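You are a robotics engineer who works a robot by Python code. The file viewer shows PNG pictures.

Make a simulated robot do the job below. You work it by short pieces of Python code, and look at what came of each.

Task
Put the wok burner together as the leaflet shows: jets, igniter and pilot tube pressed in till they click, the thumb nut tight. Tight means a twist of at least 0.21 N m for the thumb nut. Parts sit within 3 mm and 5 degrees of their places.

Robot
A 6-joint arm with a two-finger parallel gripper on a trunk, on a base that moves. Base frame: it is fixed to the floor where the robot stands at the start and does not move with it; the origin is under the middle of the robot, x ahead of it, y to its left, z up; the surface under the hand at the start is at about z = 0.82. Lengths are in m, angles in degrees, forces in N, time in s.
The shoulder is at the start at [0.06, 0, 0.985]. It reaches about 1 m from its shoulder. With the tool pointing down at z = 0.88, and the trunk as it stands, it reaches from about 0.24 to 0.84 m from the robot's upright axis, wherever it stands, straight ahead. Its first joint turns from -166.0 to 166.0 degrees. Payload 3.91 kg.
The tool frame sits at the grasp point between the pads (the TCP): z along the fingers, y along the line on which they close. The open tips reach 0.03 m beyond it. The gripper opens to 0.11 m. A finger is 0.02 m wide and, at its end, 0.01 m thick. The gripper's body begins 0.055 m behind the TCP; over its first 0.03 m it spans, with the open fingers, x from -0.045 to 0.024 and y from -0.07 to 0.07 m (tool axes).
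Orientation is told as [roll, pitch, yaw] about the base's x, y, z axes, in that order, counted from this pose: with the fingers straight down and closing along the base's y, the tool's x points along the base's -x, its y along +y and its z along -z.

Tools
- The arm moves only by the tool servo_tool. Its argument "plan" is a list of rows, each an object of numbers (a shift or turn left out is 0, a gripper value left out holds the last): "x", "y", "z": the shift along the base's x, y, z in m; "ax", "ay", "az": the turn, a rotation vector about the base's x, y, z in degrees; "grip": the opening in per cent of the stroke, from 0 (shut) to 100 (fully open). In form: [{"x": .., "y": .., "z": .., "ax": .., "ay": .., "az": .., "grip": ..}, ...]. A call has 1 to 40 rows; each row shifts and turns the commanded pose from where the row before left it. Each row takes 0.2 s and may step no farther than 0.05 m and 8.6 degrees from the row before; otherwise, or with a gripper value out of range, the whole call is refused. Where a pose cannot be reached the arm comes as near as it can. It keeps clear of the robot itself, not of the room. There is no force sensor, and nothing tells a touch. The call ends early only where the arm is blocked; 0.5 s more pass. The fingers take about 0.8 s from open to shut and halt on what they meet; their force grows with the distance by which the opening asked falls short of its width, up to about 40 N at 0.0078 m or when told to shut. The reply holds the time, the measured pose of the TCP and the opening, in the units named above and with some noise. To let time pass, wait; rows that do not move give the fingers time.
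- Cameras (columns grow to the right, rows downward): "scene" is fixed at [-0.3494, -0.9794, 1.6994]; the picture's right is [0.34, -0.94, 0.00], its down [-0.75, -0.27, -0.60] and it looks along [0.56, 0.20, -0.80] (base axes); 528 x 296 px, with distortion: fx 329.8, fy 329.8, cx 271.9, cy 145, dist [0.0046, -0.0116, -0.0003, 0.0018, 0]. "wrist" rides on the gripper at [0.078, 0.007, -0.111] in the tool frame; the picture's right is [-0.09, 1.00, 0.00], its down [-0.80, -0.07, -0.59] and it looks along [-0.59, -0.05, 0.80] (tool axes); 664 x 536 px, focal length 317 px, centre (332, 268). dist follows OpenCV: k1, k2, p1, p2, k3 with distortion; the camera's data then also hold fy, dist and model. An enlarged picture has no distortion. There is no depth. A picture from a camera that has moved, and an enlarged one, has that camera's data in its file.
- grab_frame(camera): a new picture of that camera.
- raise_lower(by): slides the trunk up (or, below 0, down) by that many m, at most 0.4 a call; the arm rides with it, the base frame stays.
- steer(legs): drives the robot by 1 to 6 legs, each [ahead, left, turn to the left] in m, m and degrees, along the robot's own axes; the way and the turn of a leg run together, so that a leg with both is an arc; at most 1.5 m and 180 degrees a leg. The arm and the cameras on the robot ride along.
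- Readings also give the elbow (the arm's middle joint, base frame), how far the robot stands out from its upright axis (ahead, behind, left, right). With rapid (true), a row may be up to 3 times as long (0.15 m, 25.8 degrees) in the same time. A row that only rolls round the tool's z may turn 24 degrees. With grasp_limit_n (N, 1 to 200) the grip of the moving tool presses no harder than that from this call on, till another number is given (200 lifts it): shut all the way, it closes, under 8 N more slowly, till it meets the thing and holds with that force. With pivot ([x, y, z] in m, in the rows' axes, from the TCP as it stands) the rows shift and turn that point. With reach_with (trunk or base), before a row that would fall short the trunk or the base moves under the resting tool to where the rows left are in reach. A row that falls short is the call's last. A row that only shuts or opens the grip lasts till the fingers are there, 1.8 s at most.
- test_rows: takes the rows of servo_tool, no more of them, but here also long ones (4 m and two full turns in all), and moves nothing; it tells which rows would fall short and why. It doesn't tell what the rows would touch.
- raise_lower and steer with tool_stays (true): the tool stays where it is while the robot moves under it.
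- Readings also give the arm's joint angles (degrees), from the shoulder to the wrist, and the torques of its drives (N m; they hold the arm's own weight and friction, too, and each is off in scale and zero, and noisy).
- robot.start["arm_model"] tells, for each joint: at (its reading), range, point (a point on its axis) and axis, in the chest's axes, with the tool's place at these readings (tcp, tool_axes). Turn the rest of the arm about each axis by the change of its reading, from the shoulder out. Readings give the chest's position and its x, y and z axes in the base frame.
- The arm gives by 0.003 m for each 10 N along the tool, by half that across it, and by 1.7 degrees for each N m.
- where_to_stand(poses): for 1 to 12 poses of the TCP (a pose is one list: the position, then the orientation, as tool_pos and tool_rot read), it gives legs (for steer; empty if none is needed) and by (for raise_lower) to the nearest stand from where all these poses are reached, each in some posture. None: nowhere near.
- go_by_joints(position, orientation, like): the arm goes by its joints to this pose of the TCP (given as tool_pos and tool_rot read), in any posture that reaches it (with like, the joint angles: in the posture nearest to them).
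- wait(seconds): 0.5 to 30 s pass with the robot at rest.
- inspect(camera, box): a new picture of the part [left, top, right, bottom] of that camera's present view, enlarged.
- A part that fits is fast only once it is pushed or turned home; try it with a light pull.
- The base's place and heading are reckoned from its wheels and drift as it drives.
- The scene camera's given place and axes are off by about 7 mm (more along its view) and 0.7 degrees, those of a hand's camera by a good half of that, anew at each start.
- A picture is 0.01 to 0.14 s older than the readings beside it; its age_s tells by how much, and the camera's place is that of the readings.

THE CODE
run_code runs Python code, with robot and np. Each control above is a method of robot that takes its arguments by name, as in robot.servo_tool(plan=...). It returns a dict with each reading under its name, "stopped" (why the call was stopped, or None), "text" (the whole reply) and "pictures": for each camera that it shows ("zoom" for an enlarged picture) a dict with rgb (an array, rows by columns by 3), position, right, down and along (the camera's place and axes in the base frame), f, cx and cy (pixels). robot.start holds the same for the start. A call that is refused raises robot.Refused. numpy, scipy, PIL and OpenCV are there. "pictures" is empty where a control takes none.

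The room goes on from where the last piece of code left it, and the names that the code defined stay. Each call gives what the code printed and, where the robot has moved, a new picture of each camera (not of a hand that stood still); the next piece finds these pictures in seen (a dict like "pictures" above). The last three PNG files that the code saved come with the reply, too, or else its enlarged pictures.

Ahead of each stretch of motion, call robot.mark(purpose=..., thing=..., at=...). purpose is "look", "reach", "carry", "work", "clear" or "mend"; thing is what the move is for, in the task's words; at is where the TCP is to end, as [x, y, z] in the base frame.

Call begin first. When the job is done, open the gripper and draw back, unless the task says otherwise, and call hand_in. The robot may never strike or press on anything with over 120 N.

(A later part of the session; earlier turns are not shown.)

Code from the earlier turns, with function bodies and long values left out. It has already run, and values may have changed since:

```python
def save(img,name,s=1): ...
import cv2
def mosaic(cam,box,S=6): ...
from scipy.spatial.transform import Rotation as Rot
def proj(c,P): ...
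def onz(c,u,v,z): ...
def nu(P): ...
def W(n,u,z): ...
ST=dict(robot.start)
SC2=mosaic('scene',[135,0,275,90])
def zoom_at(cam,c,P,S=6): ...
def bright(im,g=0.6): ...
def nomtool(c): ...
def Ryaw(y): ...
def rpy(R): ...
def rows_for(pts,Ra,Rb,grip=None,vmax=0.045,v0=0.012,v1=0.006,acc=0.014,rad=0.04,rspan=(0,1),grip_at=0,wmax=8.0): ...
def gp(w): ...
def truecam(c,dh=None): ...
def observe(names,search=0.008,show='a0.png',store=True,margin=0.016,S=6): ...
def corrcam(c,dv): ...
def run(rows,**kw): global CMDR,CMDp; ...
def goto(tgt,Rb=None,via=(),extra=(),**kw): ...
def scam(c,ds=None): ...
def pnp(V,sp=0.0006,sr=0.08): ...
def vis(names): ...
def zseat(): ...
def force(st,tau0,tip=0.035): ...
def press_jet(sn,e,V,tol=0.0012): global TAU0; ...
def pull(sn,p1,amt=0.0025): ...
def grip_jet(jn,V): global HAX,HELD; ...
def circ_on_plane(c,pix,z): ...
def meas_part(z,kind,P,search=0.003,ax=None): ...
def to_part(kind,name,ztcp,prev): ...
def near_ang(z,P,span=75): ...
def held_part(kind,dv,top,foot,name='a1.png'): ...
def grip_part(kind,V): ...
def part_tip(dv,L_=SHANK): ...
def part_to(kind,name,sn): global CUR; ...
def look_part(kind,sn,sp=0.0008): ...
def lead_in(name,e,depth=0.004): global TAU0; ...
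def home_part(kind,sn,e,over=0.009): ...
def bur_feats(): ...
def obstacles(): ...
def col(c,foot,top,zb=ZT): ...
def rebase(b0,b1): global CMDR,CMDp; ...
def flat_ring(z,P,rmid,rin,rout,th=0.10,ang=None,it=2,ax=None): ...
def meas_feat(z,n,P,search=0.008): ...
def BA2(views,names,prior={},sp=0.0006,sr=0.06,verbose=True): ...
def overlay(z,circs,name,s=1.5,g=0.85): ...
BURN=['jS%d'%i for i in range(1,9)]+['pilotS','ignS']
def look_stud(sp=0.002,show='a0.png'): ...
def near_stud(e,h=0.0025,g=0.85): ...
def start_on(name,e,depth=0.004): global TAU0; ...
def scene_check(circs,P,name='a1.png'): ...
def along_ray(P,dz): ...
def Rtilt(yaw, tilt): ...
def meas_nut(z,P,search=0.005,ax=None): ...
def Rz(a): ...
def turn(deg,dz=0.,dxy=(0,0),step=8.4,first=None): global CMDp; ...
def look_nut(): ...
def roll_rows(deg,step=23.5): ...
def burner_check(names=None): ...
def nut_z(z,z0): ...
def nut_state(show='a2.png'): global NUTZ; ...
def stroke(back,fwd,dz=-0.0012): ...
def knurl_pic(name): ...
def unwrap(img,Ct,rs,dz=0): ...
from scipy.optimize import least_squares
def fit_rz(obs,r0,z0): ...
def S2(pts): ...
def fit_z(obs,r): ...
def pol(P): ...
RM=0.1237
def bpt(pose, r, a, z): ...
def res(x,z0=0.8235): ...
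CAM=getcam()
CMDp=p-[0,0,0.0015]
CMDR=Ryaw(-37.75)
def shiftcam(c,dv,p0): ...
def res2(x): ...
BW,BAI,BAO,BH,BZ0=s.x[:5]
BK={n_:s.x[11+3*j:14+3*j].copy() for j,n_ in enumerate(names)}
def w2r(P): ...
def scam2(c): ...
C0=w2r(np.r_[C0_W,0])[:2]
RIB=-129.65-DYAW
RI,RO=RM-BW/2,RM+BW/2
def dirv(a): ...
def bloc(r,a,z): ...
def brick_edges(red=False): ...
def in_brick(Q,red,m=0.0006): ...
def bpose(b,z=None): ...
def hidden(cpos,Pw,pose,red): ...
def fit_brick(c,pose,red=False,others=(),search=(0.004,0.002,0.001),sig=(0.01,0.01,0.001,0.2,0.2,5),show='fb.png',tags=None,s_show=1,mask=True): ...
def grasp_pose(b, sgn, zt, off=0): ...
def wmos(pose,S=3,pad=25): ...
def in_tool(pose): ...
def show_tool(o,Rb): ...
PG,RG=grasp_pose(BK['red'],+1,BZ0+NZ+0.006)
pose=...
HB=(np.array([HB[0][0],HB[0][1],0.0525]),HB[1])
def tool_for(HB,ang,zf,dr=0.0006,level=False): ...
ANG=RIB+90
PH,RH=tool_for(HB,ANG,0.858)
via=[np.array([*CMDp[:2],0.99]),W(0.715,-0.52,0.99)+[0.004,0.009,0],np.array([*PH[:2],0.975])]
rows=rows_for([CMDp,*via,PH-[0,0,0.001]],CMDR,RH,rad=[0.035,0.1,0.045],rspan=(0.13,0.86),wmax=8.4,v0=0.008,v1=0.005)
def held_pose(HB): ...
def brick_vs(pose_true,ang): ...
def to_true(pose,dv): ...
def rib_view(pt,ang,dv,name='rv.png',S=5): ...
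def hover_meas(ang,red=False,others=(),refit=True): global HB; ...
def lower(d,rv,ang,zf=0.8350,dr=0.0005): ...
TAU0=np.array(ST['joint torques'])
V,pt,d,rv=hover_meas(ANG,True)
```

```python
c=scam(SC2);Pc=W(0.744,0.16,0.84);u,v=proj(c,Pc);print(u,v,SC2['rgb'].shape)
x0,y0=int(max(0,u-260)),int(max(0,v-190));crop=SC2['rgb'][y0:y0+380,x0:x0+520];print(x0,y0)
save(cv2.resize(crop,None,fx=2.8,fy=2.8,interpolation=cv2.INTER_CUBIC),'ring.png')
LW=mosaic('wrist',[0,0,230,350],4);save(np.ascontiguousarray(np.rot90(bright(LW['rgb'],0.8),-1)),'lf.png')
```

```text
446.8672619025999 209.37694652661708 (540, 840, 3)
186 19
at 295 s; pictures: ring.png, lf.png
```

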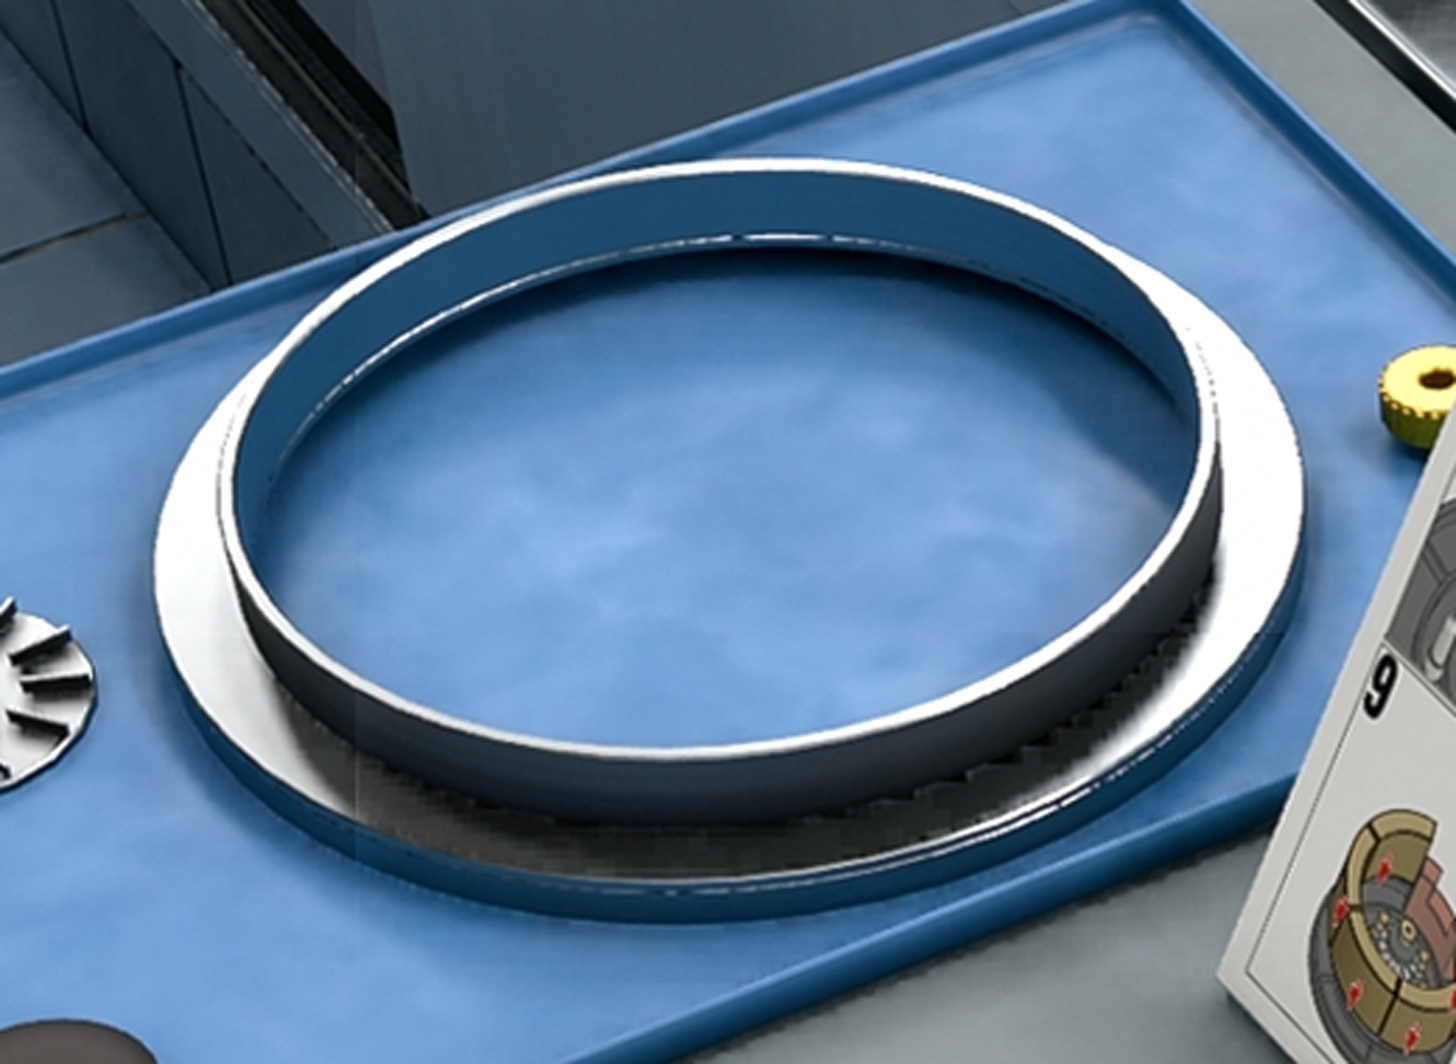

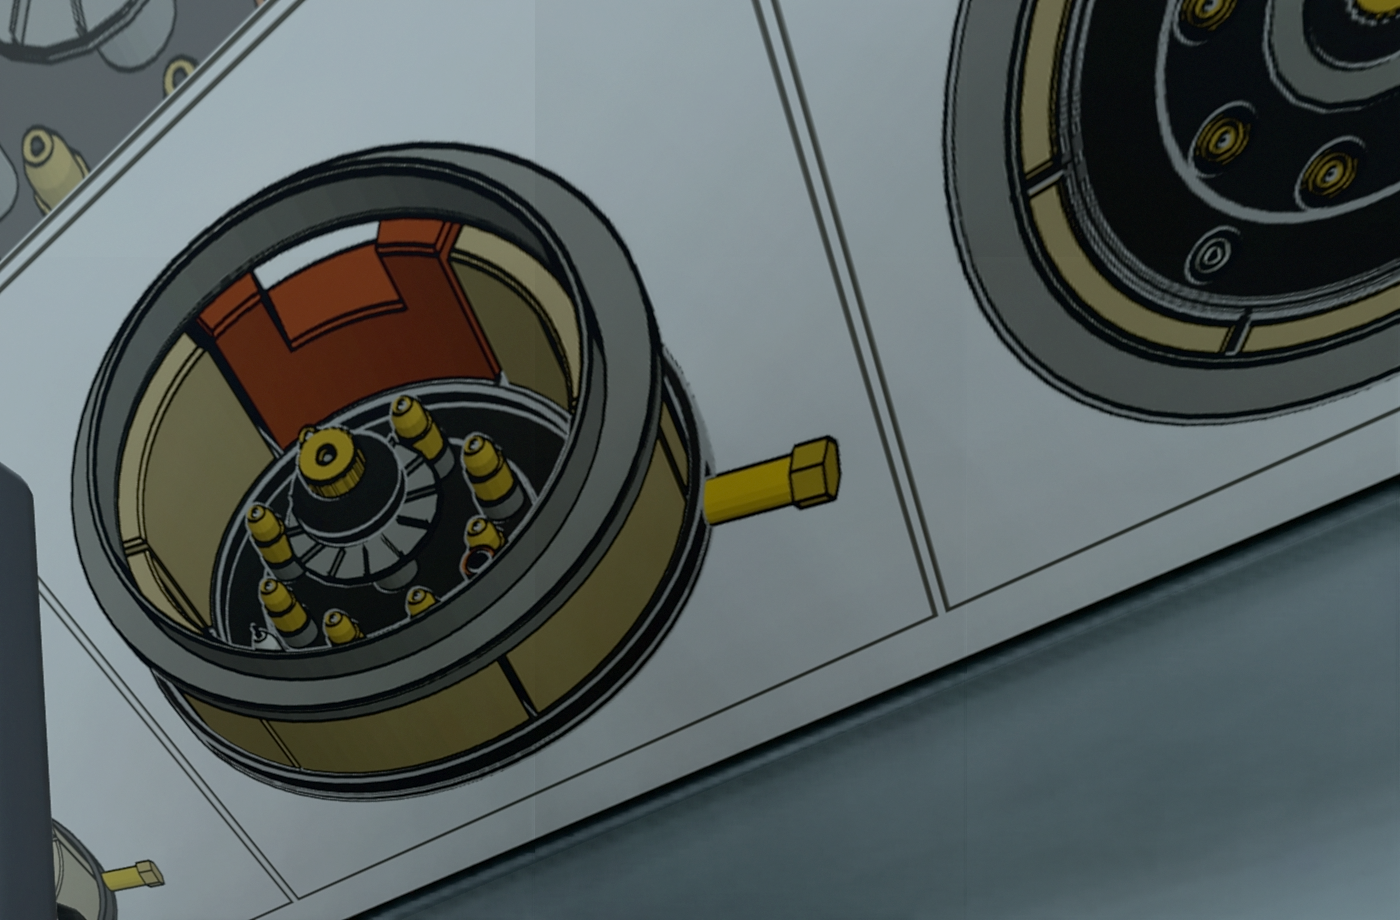

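```python
c=scam(SC2)
def RP(pts): return [(186+u/2.8,19+v/2.8) for u,v in pts]
RS={'fl':RP([(153,565),(1305,485),(680,890),(400,843),(1100,785),(1200,298),(200,434)]),
'sk':RP([(690,925),(400,876),(1050,838),(210,748),(1270,638)]),
'co':RP([(219,490),(1218,430),(770,157),(670,759),(400,712),(1000,690)]),
'ci':RP([(232,490),(1201,430),(770,170),(670,746)]),
'cf':RP([(690,826)]),'cb':RP([(770,237)]),'fb':RP([(770,248)])}
def f(x):
    cx,cy,ro,zf,rco,rci,zt,zb=x;o=[]
    for k,(r_,z_) in {'fl':(ro,zf),'sk':(ro,0.824),'co':(rco,zt),'ci':(rci,zt),'cf':(rco,zf),'cb':(rci,zf),'fb':(rci,zb)}.items():
        o+=[np.linalg.norm(onz(c,u,v,z_)[:2]-[cx,cy])-r_ for u,v in RS[k]]
    return np.array(o)
s=least_squares(f,[*W(0.744,0.16,0)[:2],0.145,0.836,0.125,0.122,0.86,0.833]);print(s.x,(s.fun*1000).round(1));RING_W=s.x.copy();print(nu(np.r_[s.x[:2],0]))
```

```text
[ 0.704  -0.3147  0.1467  0.8341  0.1256  0.1212  0.8548  0.8314] [-0.5 -0.5  1.2 -0.6  2.   0.8 -0.7  1.7  0.1 -0.7  0.2 -3.2 -0.6  0.   0.9 -0.2  0.2  1.1  0.6  0.1 -0.8 -0.7 -1.5  0.8  0. ]
[0.7511 0.1746 0.    ]
at 295 s; pictures: none, as the robot has not moved
```

```python
def Wr(n,u,z): return w2r(W(n,u,z))
ZG=0.898;OP=gp(0.047)
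PLACED={'red':(pt,True)}
def next_pick(name,sgn,via,off=0,ztop=0.975,rspan=(0.12,0.75)):
    global PG,RG,pose
    PG,RG=grasp_pose(BK[name],sgn,ZG,off)
    robot.mark(purpose='clear',thing='brick',at=[float(CMDp[0]),float(CMDp[1]),ztop])
    run([dict(grip=OP)])
    robot.mark(purpose='reach',thing='cream brick',at=[float(v) for v in PG])
    pts=[np.array([*CMDp[:2],ztop]),*via,np.array([*PG[:2],ztop-0.01])]
    rad=[0.025]+[0.08]*len(via)+[0.025]
    goto(PG-[0,0,0.0012],RG,via=pts,rad=rad,rspan=rspan,v0=0.012,v1=0.007)
    ps=bpose(BK[name]);pose=fit_brick(wmos(ps,4,20),ps,sig=(0.01,0.01,0.002,0.3,0.3,5),tags=('foot','vert','footend','top'),search=(0.003,0.0015,0.0008));show_tool(*in_tool(pose))
next_pick('b2',-1,[Wr(0.735,-0.53,0.975)])
```

```text
[1 rows t=295.4] cmd [ 0.3862 -0.6386  0.8836] meas-cmd [-0.1  0.2  2.2] [0.2 0.1 2.2] rot [-0.15  0.17  0.23] open 0.0469 tau [-0.14, -26.35, -0.73, -6.52, -0.72, -0.09, -0.14]
[21 rows t=300.8] cmd [ 0.3172 -0.9284  0.8968] meas-cmd [-0.9 -0.1  2.7] [-1.1 -0.5  2. ] rot [0.36 0.12 0.1 ] open 0.0469 tau [-0.15, -30.14, -0.62, -8.62, -0.82, 0.11, -0.07]
  brick fit n 65 inl 62 med 0.07 d [-0.6  -0.01  1.43] [ 0.08  0.04 -0.32] sd [0.1  0.13 0.4 ] [0.12 0.15 0.09]
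  brick foot in tool [-1.42 -0.02 73.72] rot [ 0.18 -0.22  0.42]
at 301 s; pictures: scene, wrist, fb.png
```

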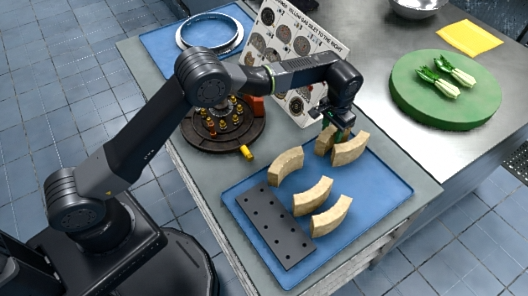

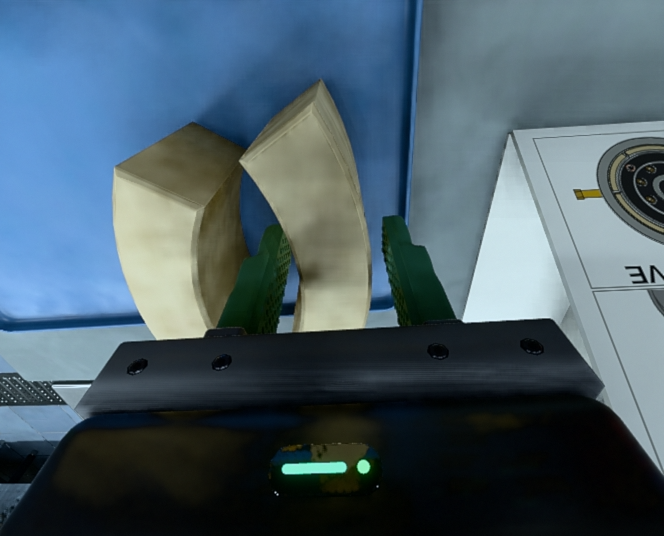

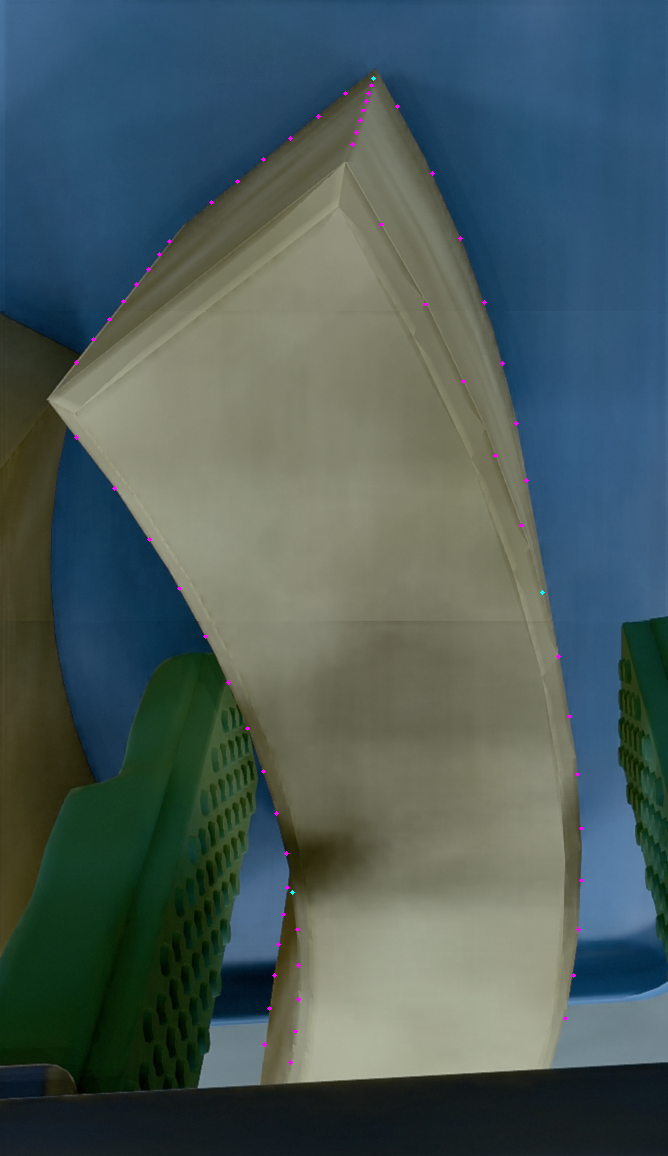

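```python
TG=('foot','vert','footend','top')
def grab_and_carry(ang,via,zc=1.02,rspan=(0.2,0.8),rad0=0.03,zdown=None):
    global HB,pose,ANG,TAU0
    ANG=ang;run([dict(grip=0)])
    pose=fit_brick(wmos(pose,4,15),pose,sig=(0.01,0.01,0.002,0.3,0.3,5),tags=TG,search=(0.002,0.001,0.0007),show=None);HB=in_tool(pose);show_tool(*HB)
    assert 0.029<ST['opening']<0.036
    PH,RH=tool_for(HB,ang,0.8575,dr=0.0003);PH=PH-[0,0,0.0015]
    top=np.array([*PH[:2],zdown or zc])+0.011*dirv(ang)
    rows=rows_for([CMDp,np.array([*CMDp[:2],zc]),*via,top,PH],CMDR,RH,rad=[rad0]+[0.06]*len(via)+[0.025],rspan=rspan,wmax=8.2,v0=0.008,v1=0.005)
    t=robot.test_rows(plan=rows)['text'];assert 'every row' in t,t
    robot.mark(purpose='carry',thing='cream brick',at=[float(v) for v in tool_for(HB,ang,0.837)[0]])
    run(rows);TAU0=np.array(ST['joint torques'])
    return hover_meas(ang)
V,pt,d,rv=grab_and_carry(RIB+150,[Wr(0.69,-0.52,1.02)],rspan=(0.3,0.75))
```

```text
[1 rows t=301.8] cmd [ 0.3172 -0.9284  0.8968] meas-cmd [-2.1 -1.1  3.5] [-2.9 -1.7  3. ] rot [0.45 0.27 0.17] open 0.0332 tau [0.09, -30.34, -0.74, -9.3, -0.91, -0.02, 0.01]
  brick fit n 48 inl 48 med 0.047 d [-0.87 -0.53  1.25] [-0.02  0.   -0.04] sd [0.12 0.17 0.5 ] [0.13 0.16 0.18]
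  brick foot in tool [-1.62  0.49 73.32] rot [ 0.19 -0.41  0.52]
[19 rows t=306.6] cmd [ 0.4075 -0.514   0.9293] meas-cmd [ 0.4 -0.9  0.4] [ 0.5 -0.8  1.9] rot [ 0.22 -0.05  0.31] open 0.0332 tau [0.12, -27.59, -0.54, -9.46, -0.96, -0.11, -0.15]
jS1 True [-0.2  -2.17  0.  ] [2.1] | jS3 True [-0.19 -2.54  0.  ] [2.09] | jS4 True [-0.42 -2.58  0.  ] [2.08] | jS5 True [-0.64 -2.45  0.  ] [2.08] | jS6 True [-0.71 -2.24  0.  ] [2.07] | jS7 True [-0.61 -2.09  0.  ] [2.09] | jS8 False [ 0.39 -1.63  0.  ] [1.48] | ignS True [-0.36 -2.72  0.  ] [3.97] | 
  pnp n 7 [0.83 2.96 0.76] [ 0.02 -0.01  0.03] rms mm 0.032
  brick fit n 50 inl 48 med 0.05 d [ 0.17  0.09 -0.17] [ 0.05 -0.17  0.04] sd [0.13 0.14 0.45] [0.15 0.12 0.13]
  brick foot in tool [-1.6   0.69 73.5 ] rot [ 0.02 -0.42  0.48]
  brick vs place: out 2.52 ccw 1.81 foot z 0.857 rot(rad,tan,z) [-0.22 -0.12  0.38]
at 307 s; pictures: scene, wrist, a0.png, fb.png, rv.png
```

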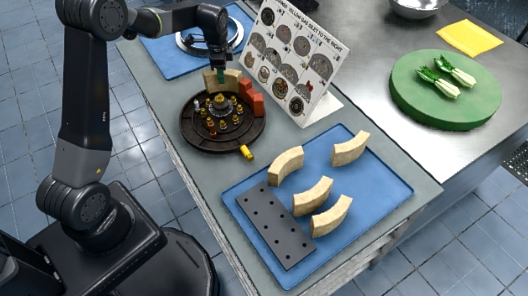

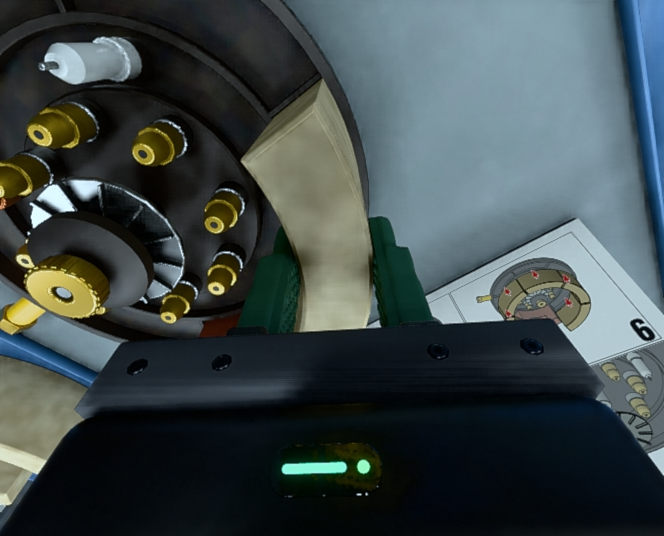

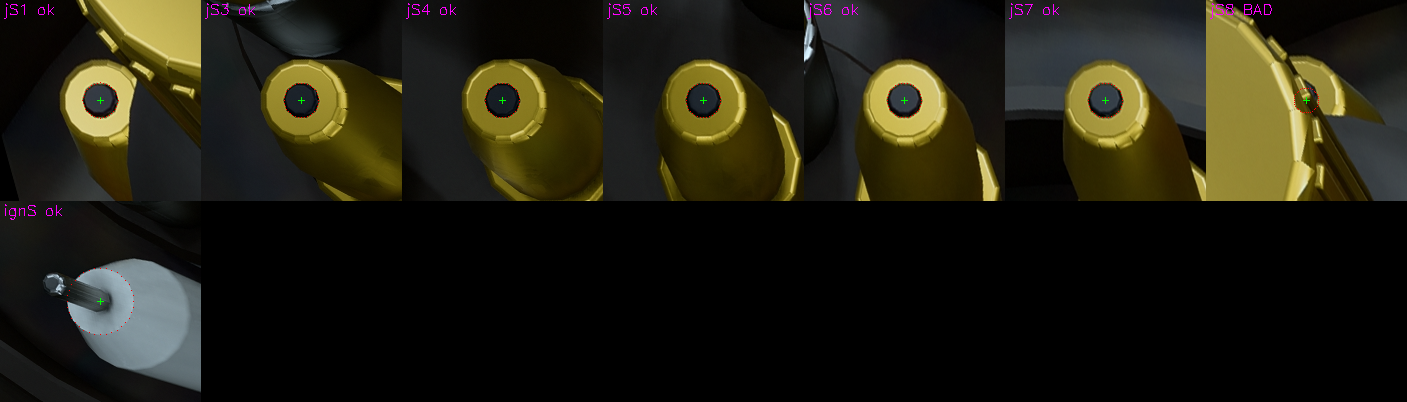

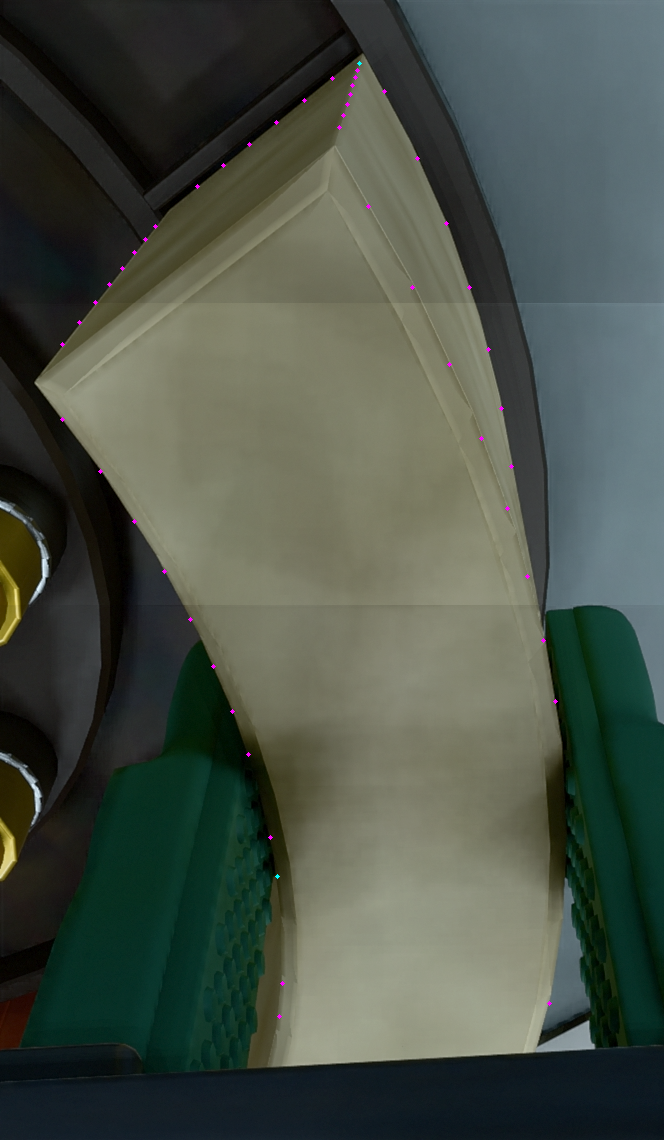

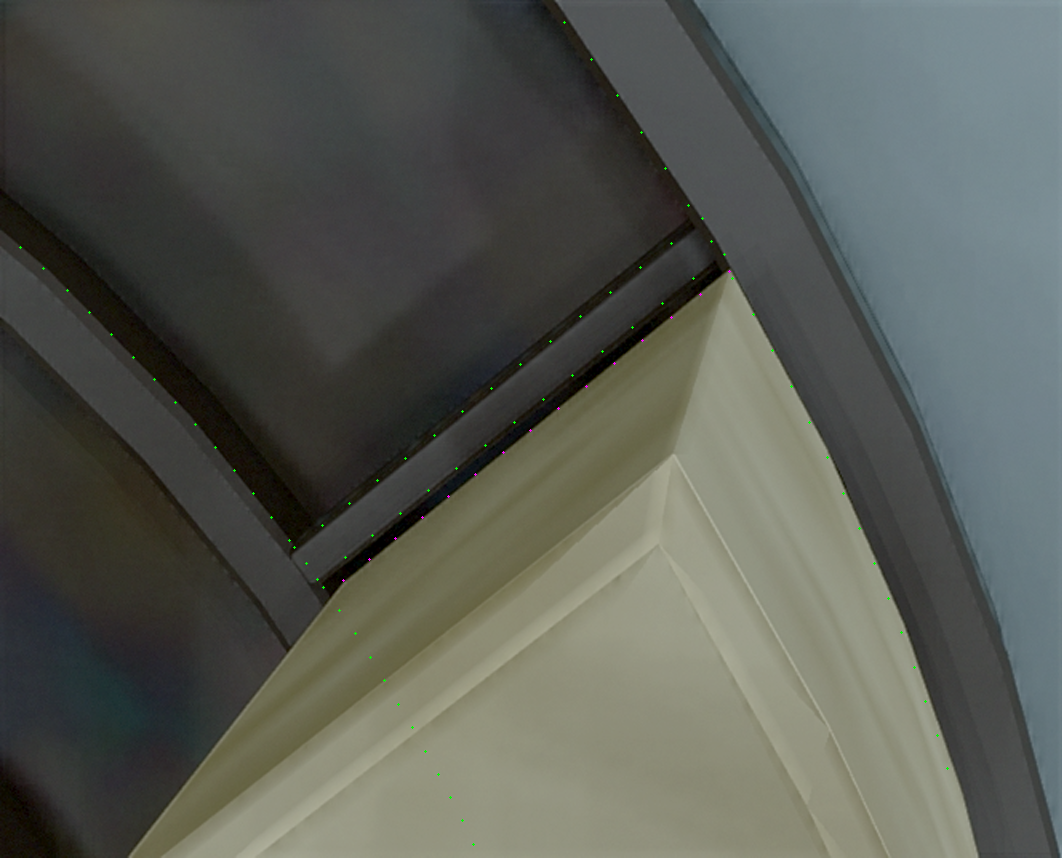

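```python
def lower(d,rv,ang,zf=0.8362,dr=0.0005):
    Ra=Rot.from_euler('z',ang,degrees=True).as_matrix();c=Ra@np.array([dr-d[0],-d[1],0]);dz=zf-d[2]
    w=np.array([0.08,0.16,0.2,0.2,0.17,0.12,0.07]);cw=np.array([0.7,0.3,0,0,0,0,0])
    rows=[dict(x=float(c[0]*b),y=float(c[1]*b),z=float(dz*a),az=float(-rv[2]*b)) for a,b in zip(w,cw)]
    r=run(rows);print('force',force(ST,TAU0,0.07).round(1));return hover_meas(ang)
V,pt,d,rv=lower(d,rv,ANG)
```

```text
[7 rows t=308.1] cmd [ 0.4062 -0.5164  0.9085] meas-cmd [-1.  -0.9  2.4] [-0.8 -1.   3.3] rot [ 0.38 -0.07  0.28] open 0.0332 tau [0.91, -26.9, -0.7, -7.47, -1.0, 0.16, -0.12]
force [1.4 0.9 2.4]
jS4 True [-1.08 -2.22  0.  ] [2.09] | jS5 True [-1.21 -2.11  0.  ] [2.09] | jS6 True [-1.2  -1.98  0.  ] [2.08] | jS8 False [-3.06 -4.17  0.  ] [2.] | 
  pnp n 3 [1.33 2.4  0.45] [ 0.02  0.01 -0.02] rms mm 0.005
  brick fit n 48 inl 45 med 0.052 d [ 0.13 -0.68 -0.03] [-0.56 -0.16  0.04] sd [0.18 0.18 0.49] [0.19 0.15 0.15]
  brick foot in tool [-2.3   0.37 73.35] rot [ 0.24 -0.99  0.48]
  brick vs place: out -0.75 ccw -0.8 foot z 0.838 rot(rad,tan,z) [-0.64  0.04 -0.08]
at 308 s; pictures: scene, wrist, a0.png, fb.png, rv.png
```

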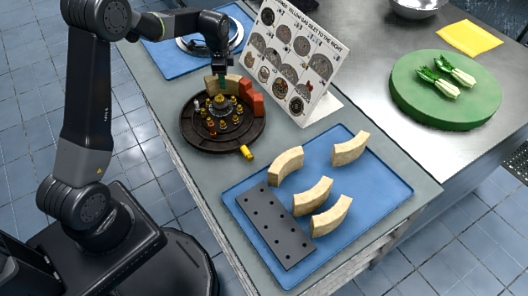

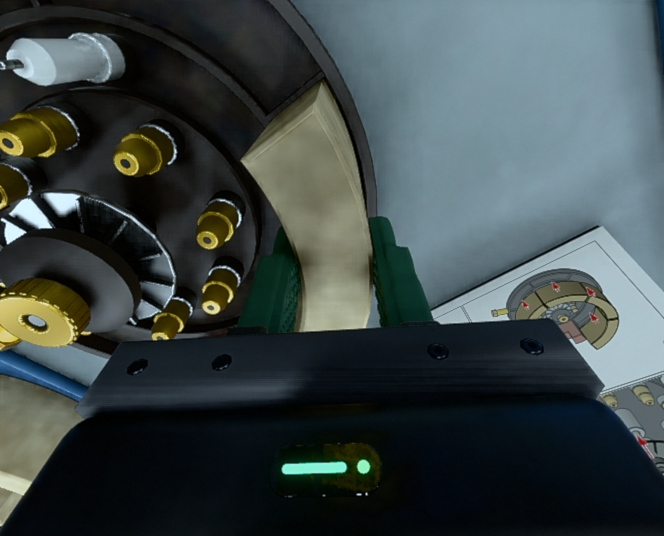

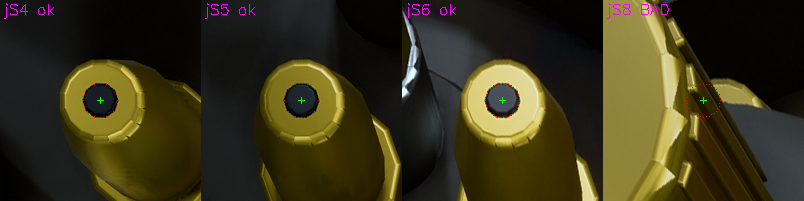

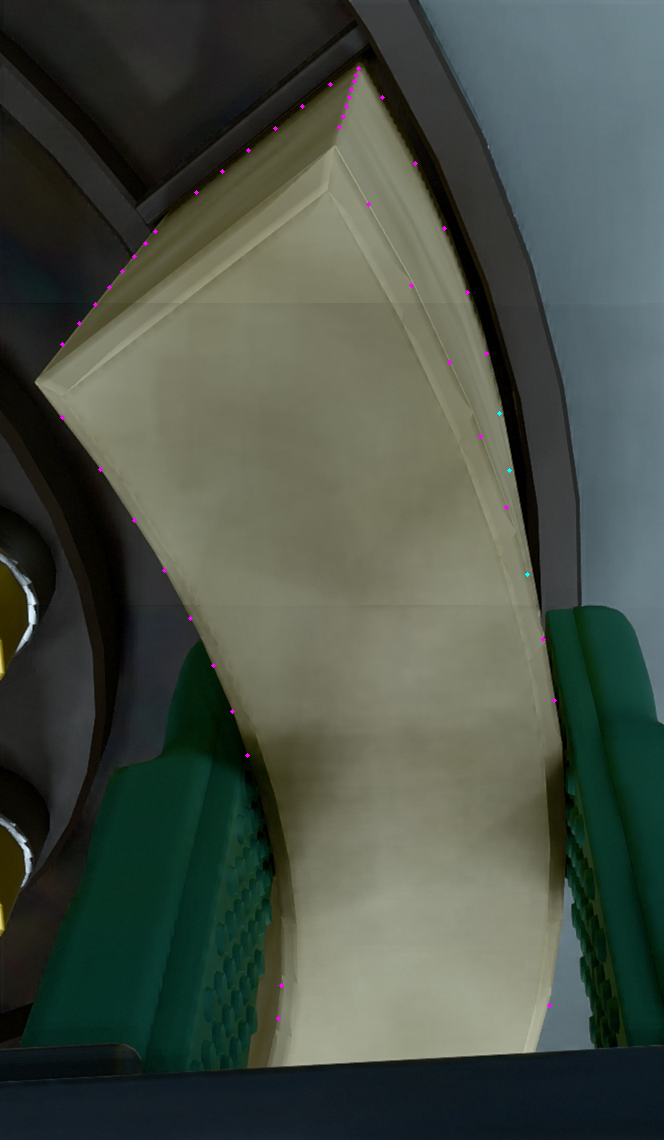

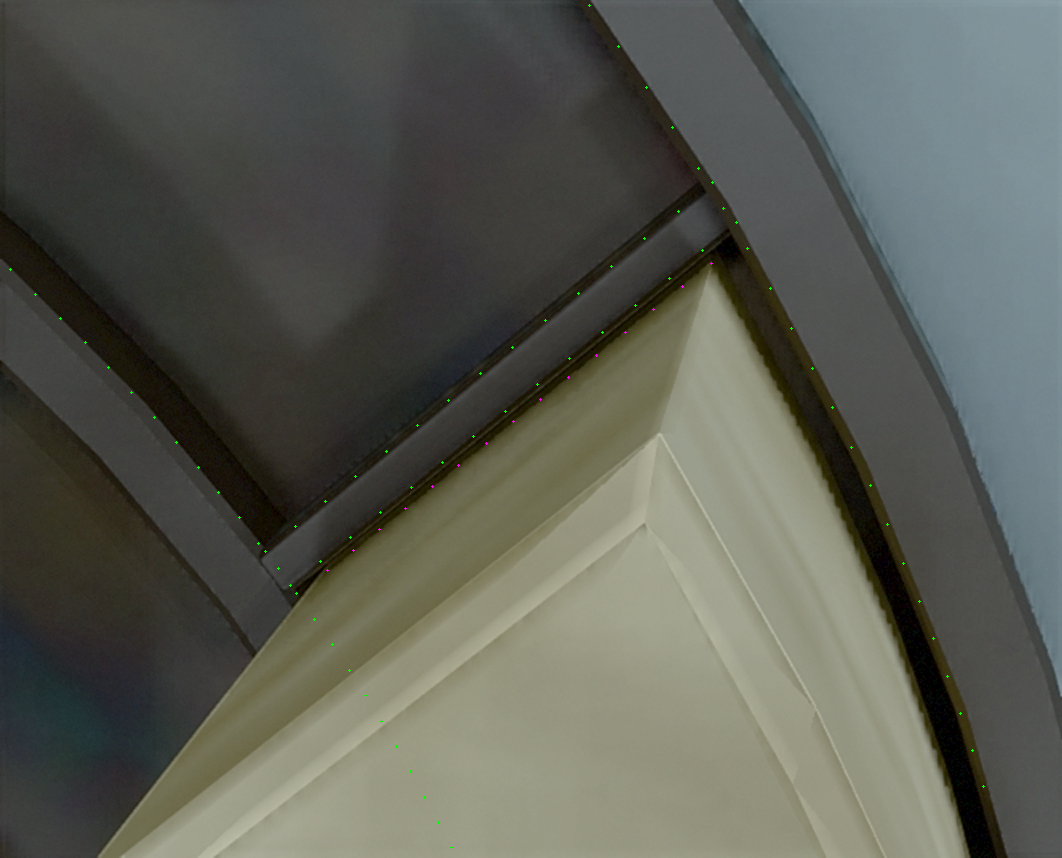

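```python
PLACED['b2']=(pt,False)
next_pick('b1',-1,[],off=-2,ztop=0.98)
```

```text
[1 rows t=308.9] cmd [ 0.4062 -0.5164  0.9085] meas-cmd [-1.1 -1.4  1.6] [-1.2 -0.6  2. ] rot [ 0.52 -0.11  0.16] open 0.0474 tau [0.08, -23.67, -0.29, -6.67, -0.7, 0.08, -0.07]
[15 rows t=313.0] cmd [ 0.1682 -0.824   0.8968] meas-cmd [-3.4  0.6 -0.9] [-2.4  0.1  0.7] rot [ 0.15 -0.03  0.16] open 0.0474 tau [-0.23, -22.39, -0.58, -6.79, -0.64, 0.1, -0.06]
  brick fit n 64 inl 61 med 0.08 d [-0.83 -1.61  0.81] [ 0.08  0.09 -0.29] sd [0.1  0.12 0.4 ] [0.12 0.16 0.11]
  brick foot in tool [ 0.16 -0.91 70.8 ] rot [ 0.12  0.07 -1.56]
at 313 s; pictures: scene, wrist, fb.png
```

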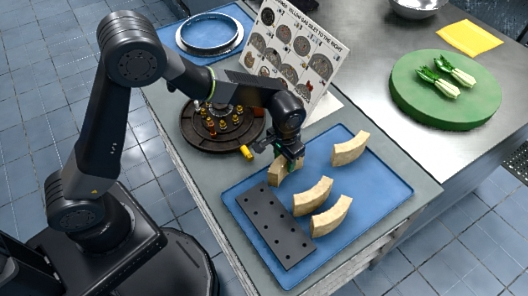

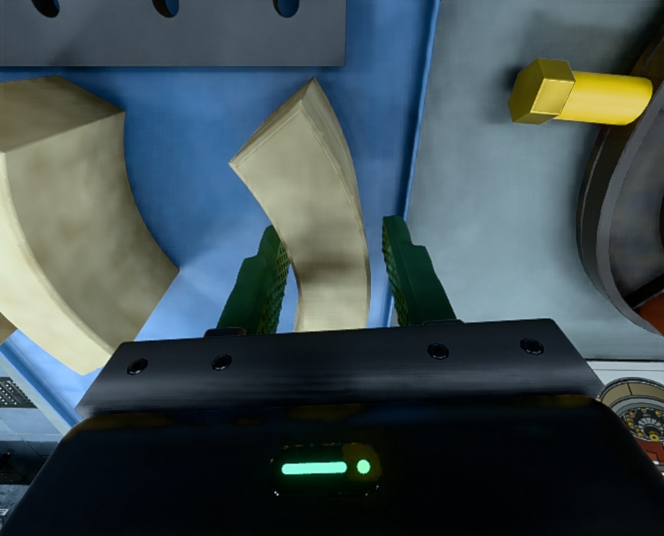

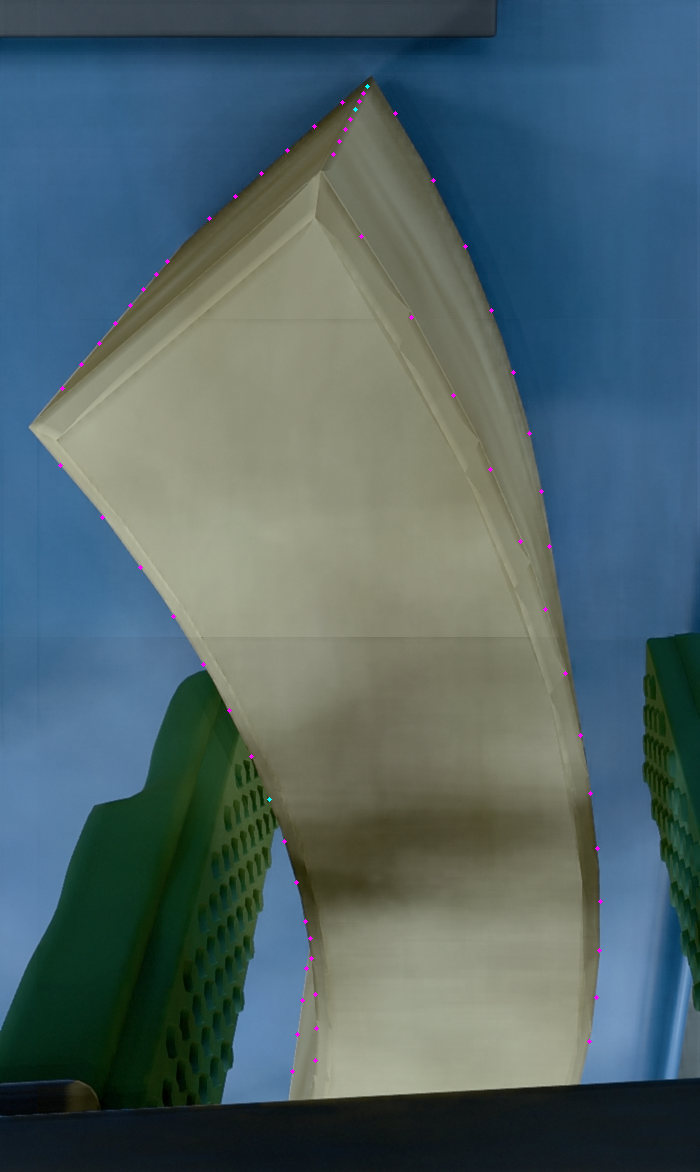

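```python
def grab_and_carry(ang,via,zc=1.02,rspan=(0.2,0.8),rad0=0.03,zdown=None,bias=(0,0),out=0.011):
    global HB,pose,ANG,TAU0
    ANG=ang;run([dict(grip=0)])
    pose=fit_brick(wmos(pose,4,15),pose,sig=(0.01,0.01,0.002,0.3,0.3,5),tags=TG,search=(0.002,0.001,0.0007),show=None);HB=in_tool(pose);show_tool(*HB)
    assert 0.029<ST['opening']<0.036
    PH,RH=tool_for(HB,ang,0.8585,dr=0.0005);PH=PH-[bias[0],bias[1],0.0012]
    top=np.array([*PH[:2],zdown or zc])+out*dirv(ang)
    rows=rows_for([CMDp,np.array([*CMDp[:2],zc]),*via,top,PH],CMDR,RH,rad=[rad0]+[0.06]*len(via)+[0.025],rspan=rspan,wmax=8.2,v0=0.008,v1=0.005)
    t=robot.test_rows(plan=rows)['text'];assert 'every row' in t,t
    robot.mark(purpose='carry',thing='cream brick',at=[float(v) for v in tool_for(HB,ang,0.837)[0]])
    run(rows);TAU0=np.array(ST['joint torques'])
    return hover_meas(ang)
V,pt,d,rv=grab_and_carry(RIB+210,[],zc=1.017,bias=(0.0003,0.0018))
```

```text
[1 rows t=314.1] cmd [ 0.1682 -0.824   0.8968] meas-cmd [-2.9  0.6 -0.5] [-2.   0.1  1.1] rot [0.23 0.02 0.17] open 0.0332 tau [0.85, -20.47, -0.45, -5.89, -0.85, 0.15, -0.14]
  brick fit n 49 inl 46 med 0.076 d [ 0.77  1.54 -0.24] [ 0.08  0.11 -1.07] sd [0.11 0.15 0.51] [0.14 0.16 0.14]
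  brick foot in tool [ 0.54  0.57 71.42] rot [ 0.14  0.12 -0.47]
[17 rows t=318.5] cmd [ 0.313  -0.4388  0.9287] meas-cmd [-1.4 -2.3  0.8] [-0.7 -1.   1.1] rot [ 0.09  0.15 -0.23] open 0.0332 tau [0.33, -22.14, -0.57, -7.88, -0.83, 0.06, -0.13]
jS2 True [ 0.01 -2.94  0.  ] [2.1] | jS3 True [ 0.11 -2.9   0.  ] [2.1] | jS4 True [ 0.21 -2.97  0.  ] [2.09] | jS5 True [ 0.29 -3.13  0.  ] [2.08] | jS6 True [ 0.3  -3.31  0.  ] [2.1] | jS7 False [ 1.4  -5.93  0.  ] [1.79] | jS8 True [ 0.02 -3.29  0.  ] [2.11] | ignS True [ 0.25 -2.88  0.  ] [4.01] | 
  pnp n 7 [-0.13  2.76 -0.28] [0.05 0.03 0.08] rms mm 0.016
  brick fit n 49 inl 46 med 0.074 d [-0.04  0.3   0.16] [ 0.13 -0.39  0.33] sd [0.12 0.15 0.49] [0.12 0.18 0.15]
  brick foot in tool [ 0.63  0.86 71.27] rot [-0.05 -0.24 -0.81]
  brick vs place: out -0.65 ccw 1.89 foot z 0.858 rot(rad,tan,z) [-0.04 -0.15  0.19]
at 319 s; pictures: scene, wrist, a0.png, fb.png, rv.png
```

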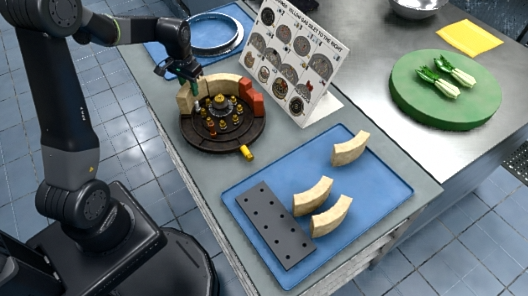

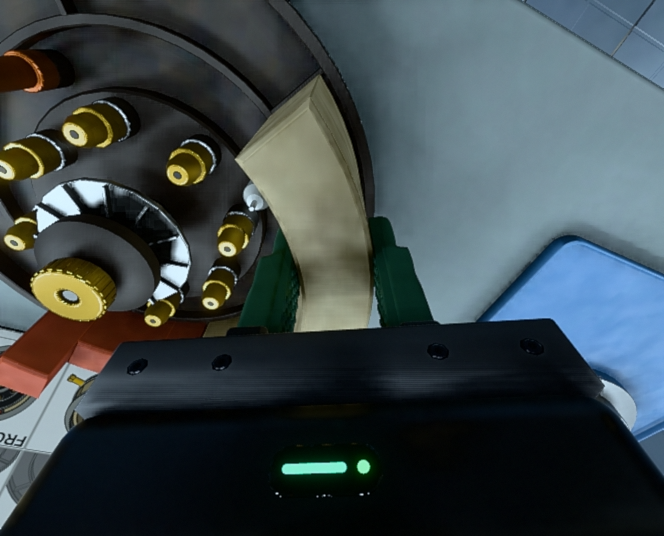

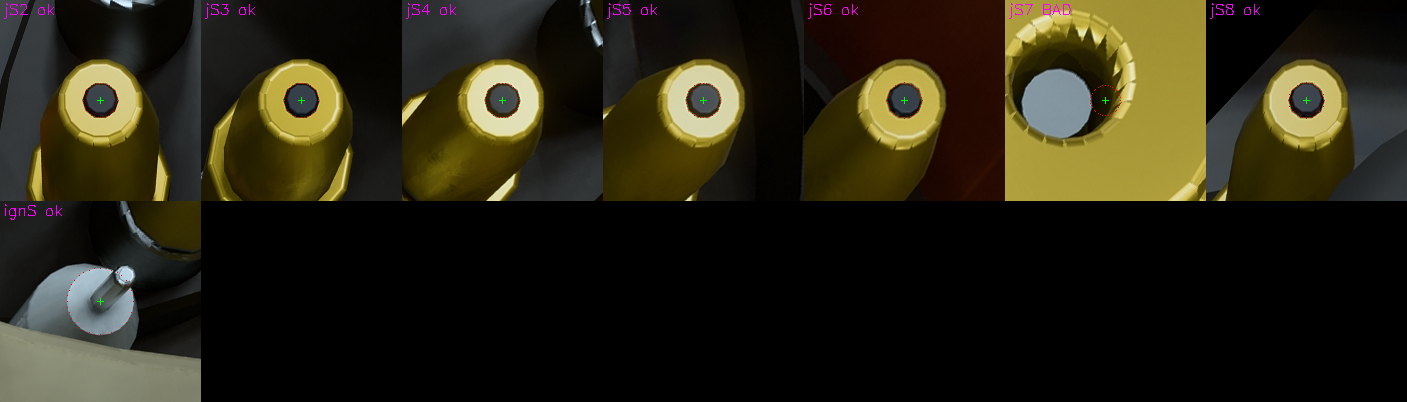

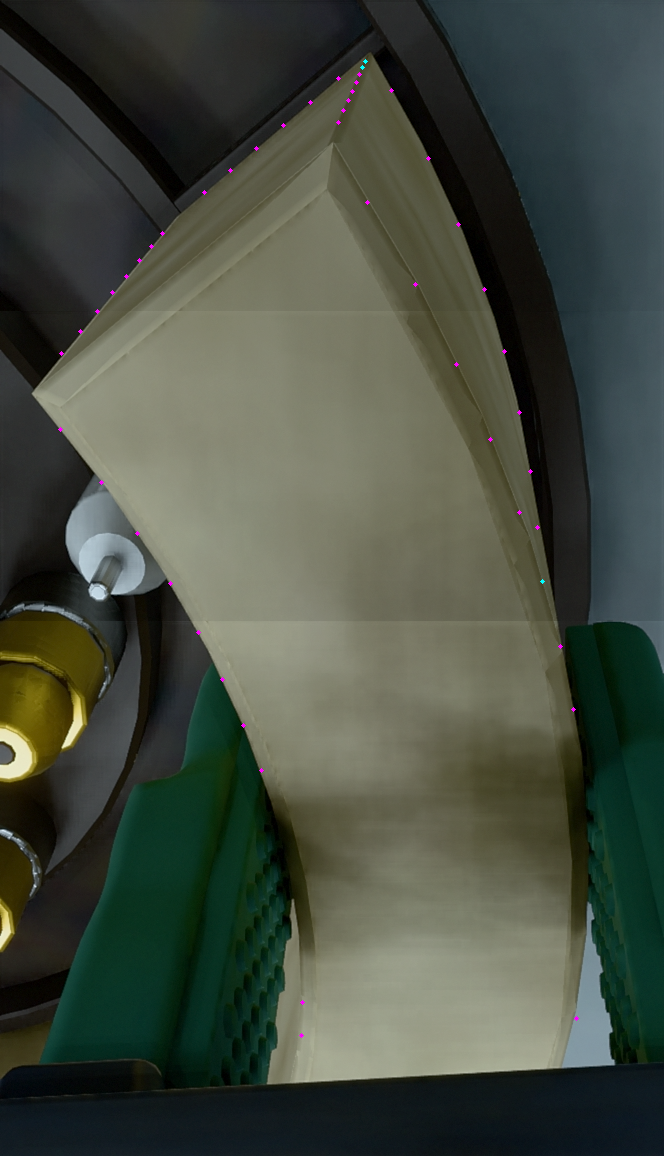

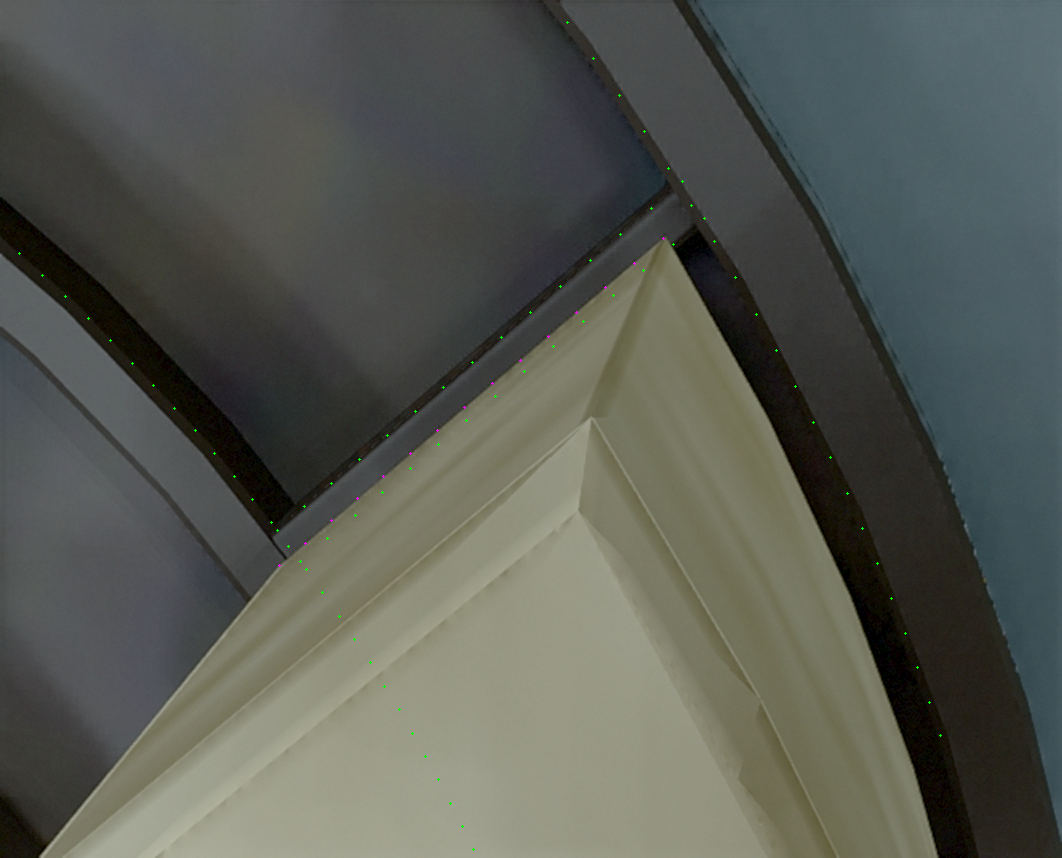

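```python
V,pt,d,rv=lower(d,rv,ANG,dr=0.0007)
```

```text
[7 rows t=320.3] cmd [ 0.3151 -0.4377  0.9069] meas-cmd [-0.7  0.6  2. ] [-1.6  0.5  2.9] rot [ 0.13  0.03 -0.02] open 0.0332 tau [0.23, -20.37, -0.31, -7.44, -0.63, 0.18, -0.17]
force [ 0.3 -0.2  2.5]
jS2 True [ 0.28 -0.48  0.  ] [2.1] | jS3 True [ 0.32 -0.6   0.  ] [2.1] | jS4 True [ 0.4  -0.73  0.  ] [2.09] | jS5 True [ 0.48 -0.88  0.  ] [2.1] | jS7 False [1.6  3.26 0.  ] [2.06] | ignS True [ 0.45 -0.69  0.  ] [4.01] | 
  pnp n 5 [-0.39  0.67 -0.24] [-0.06  0.12  0.09] rms mm 0.016
  brick fit n 50 inl 45 med 0.119 d [ 0.41 -0.18  0.3 ] [-0.26 -0.73  0.43] sd [0.17 0.25 0.54] [0.18 0.21 0.16]
  brick foot in tool [ 0.1   0.47 71.12] rot [ 0.28 -0.64 -0.9 ]
  brick vs place: out 1.08 ccw -0.84 foot z 0.8376 rot(rad,tan,z) [-0.48  0.24  0.31]
at 320 s; pictures: scene, wrist, a0.png, fb.png, rv.png
```

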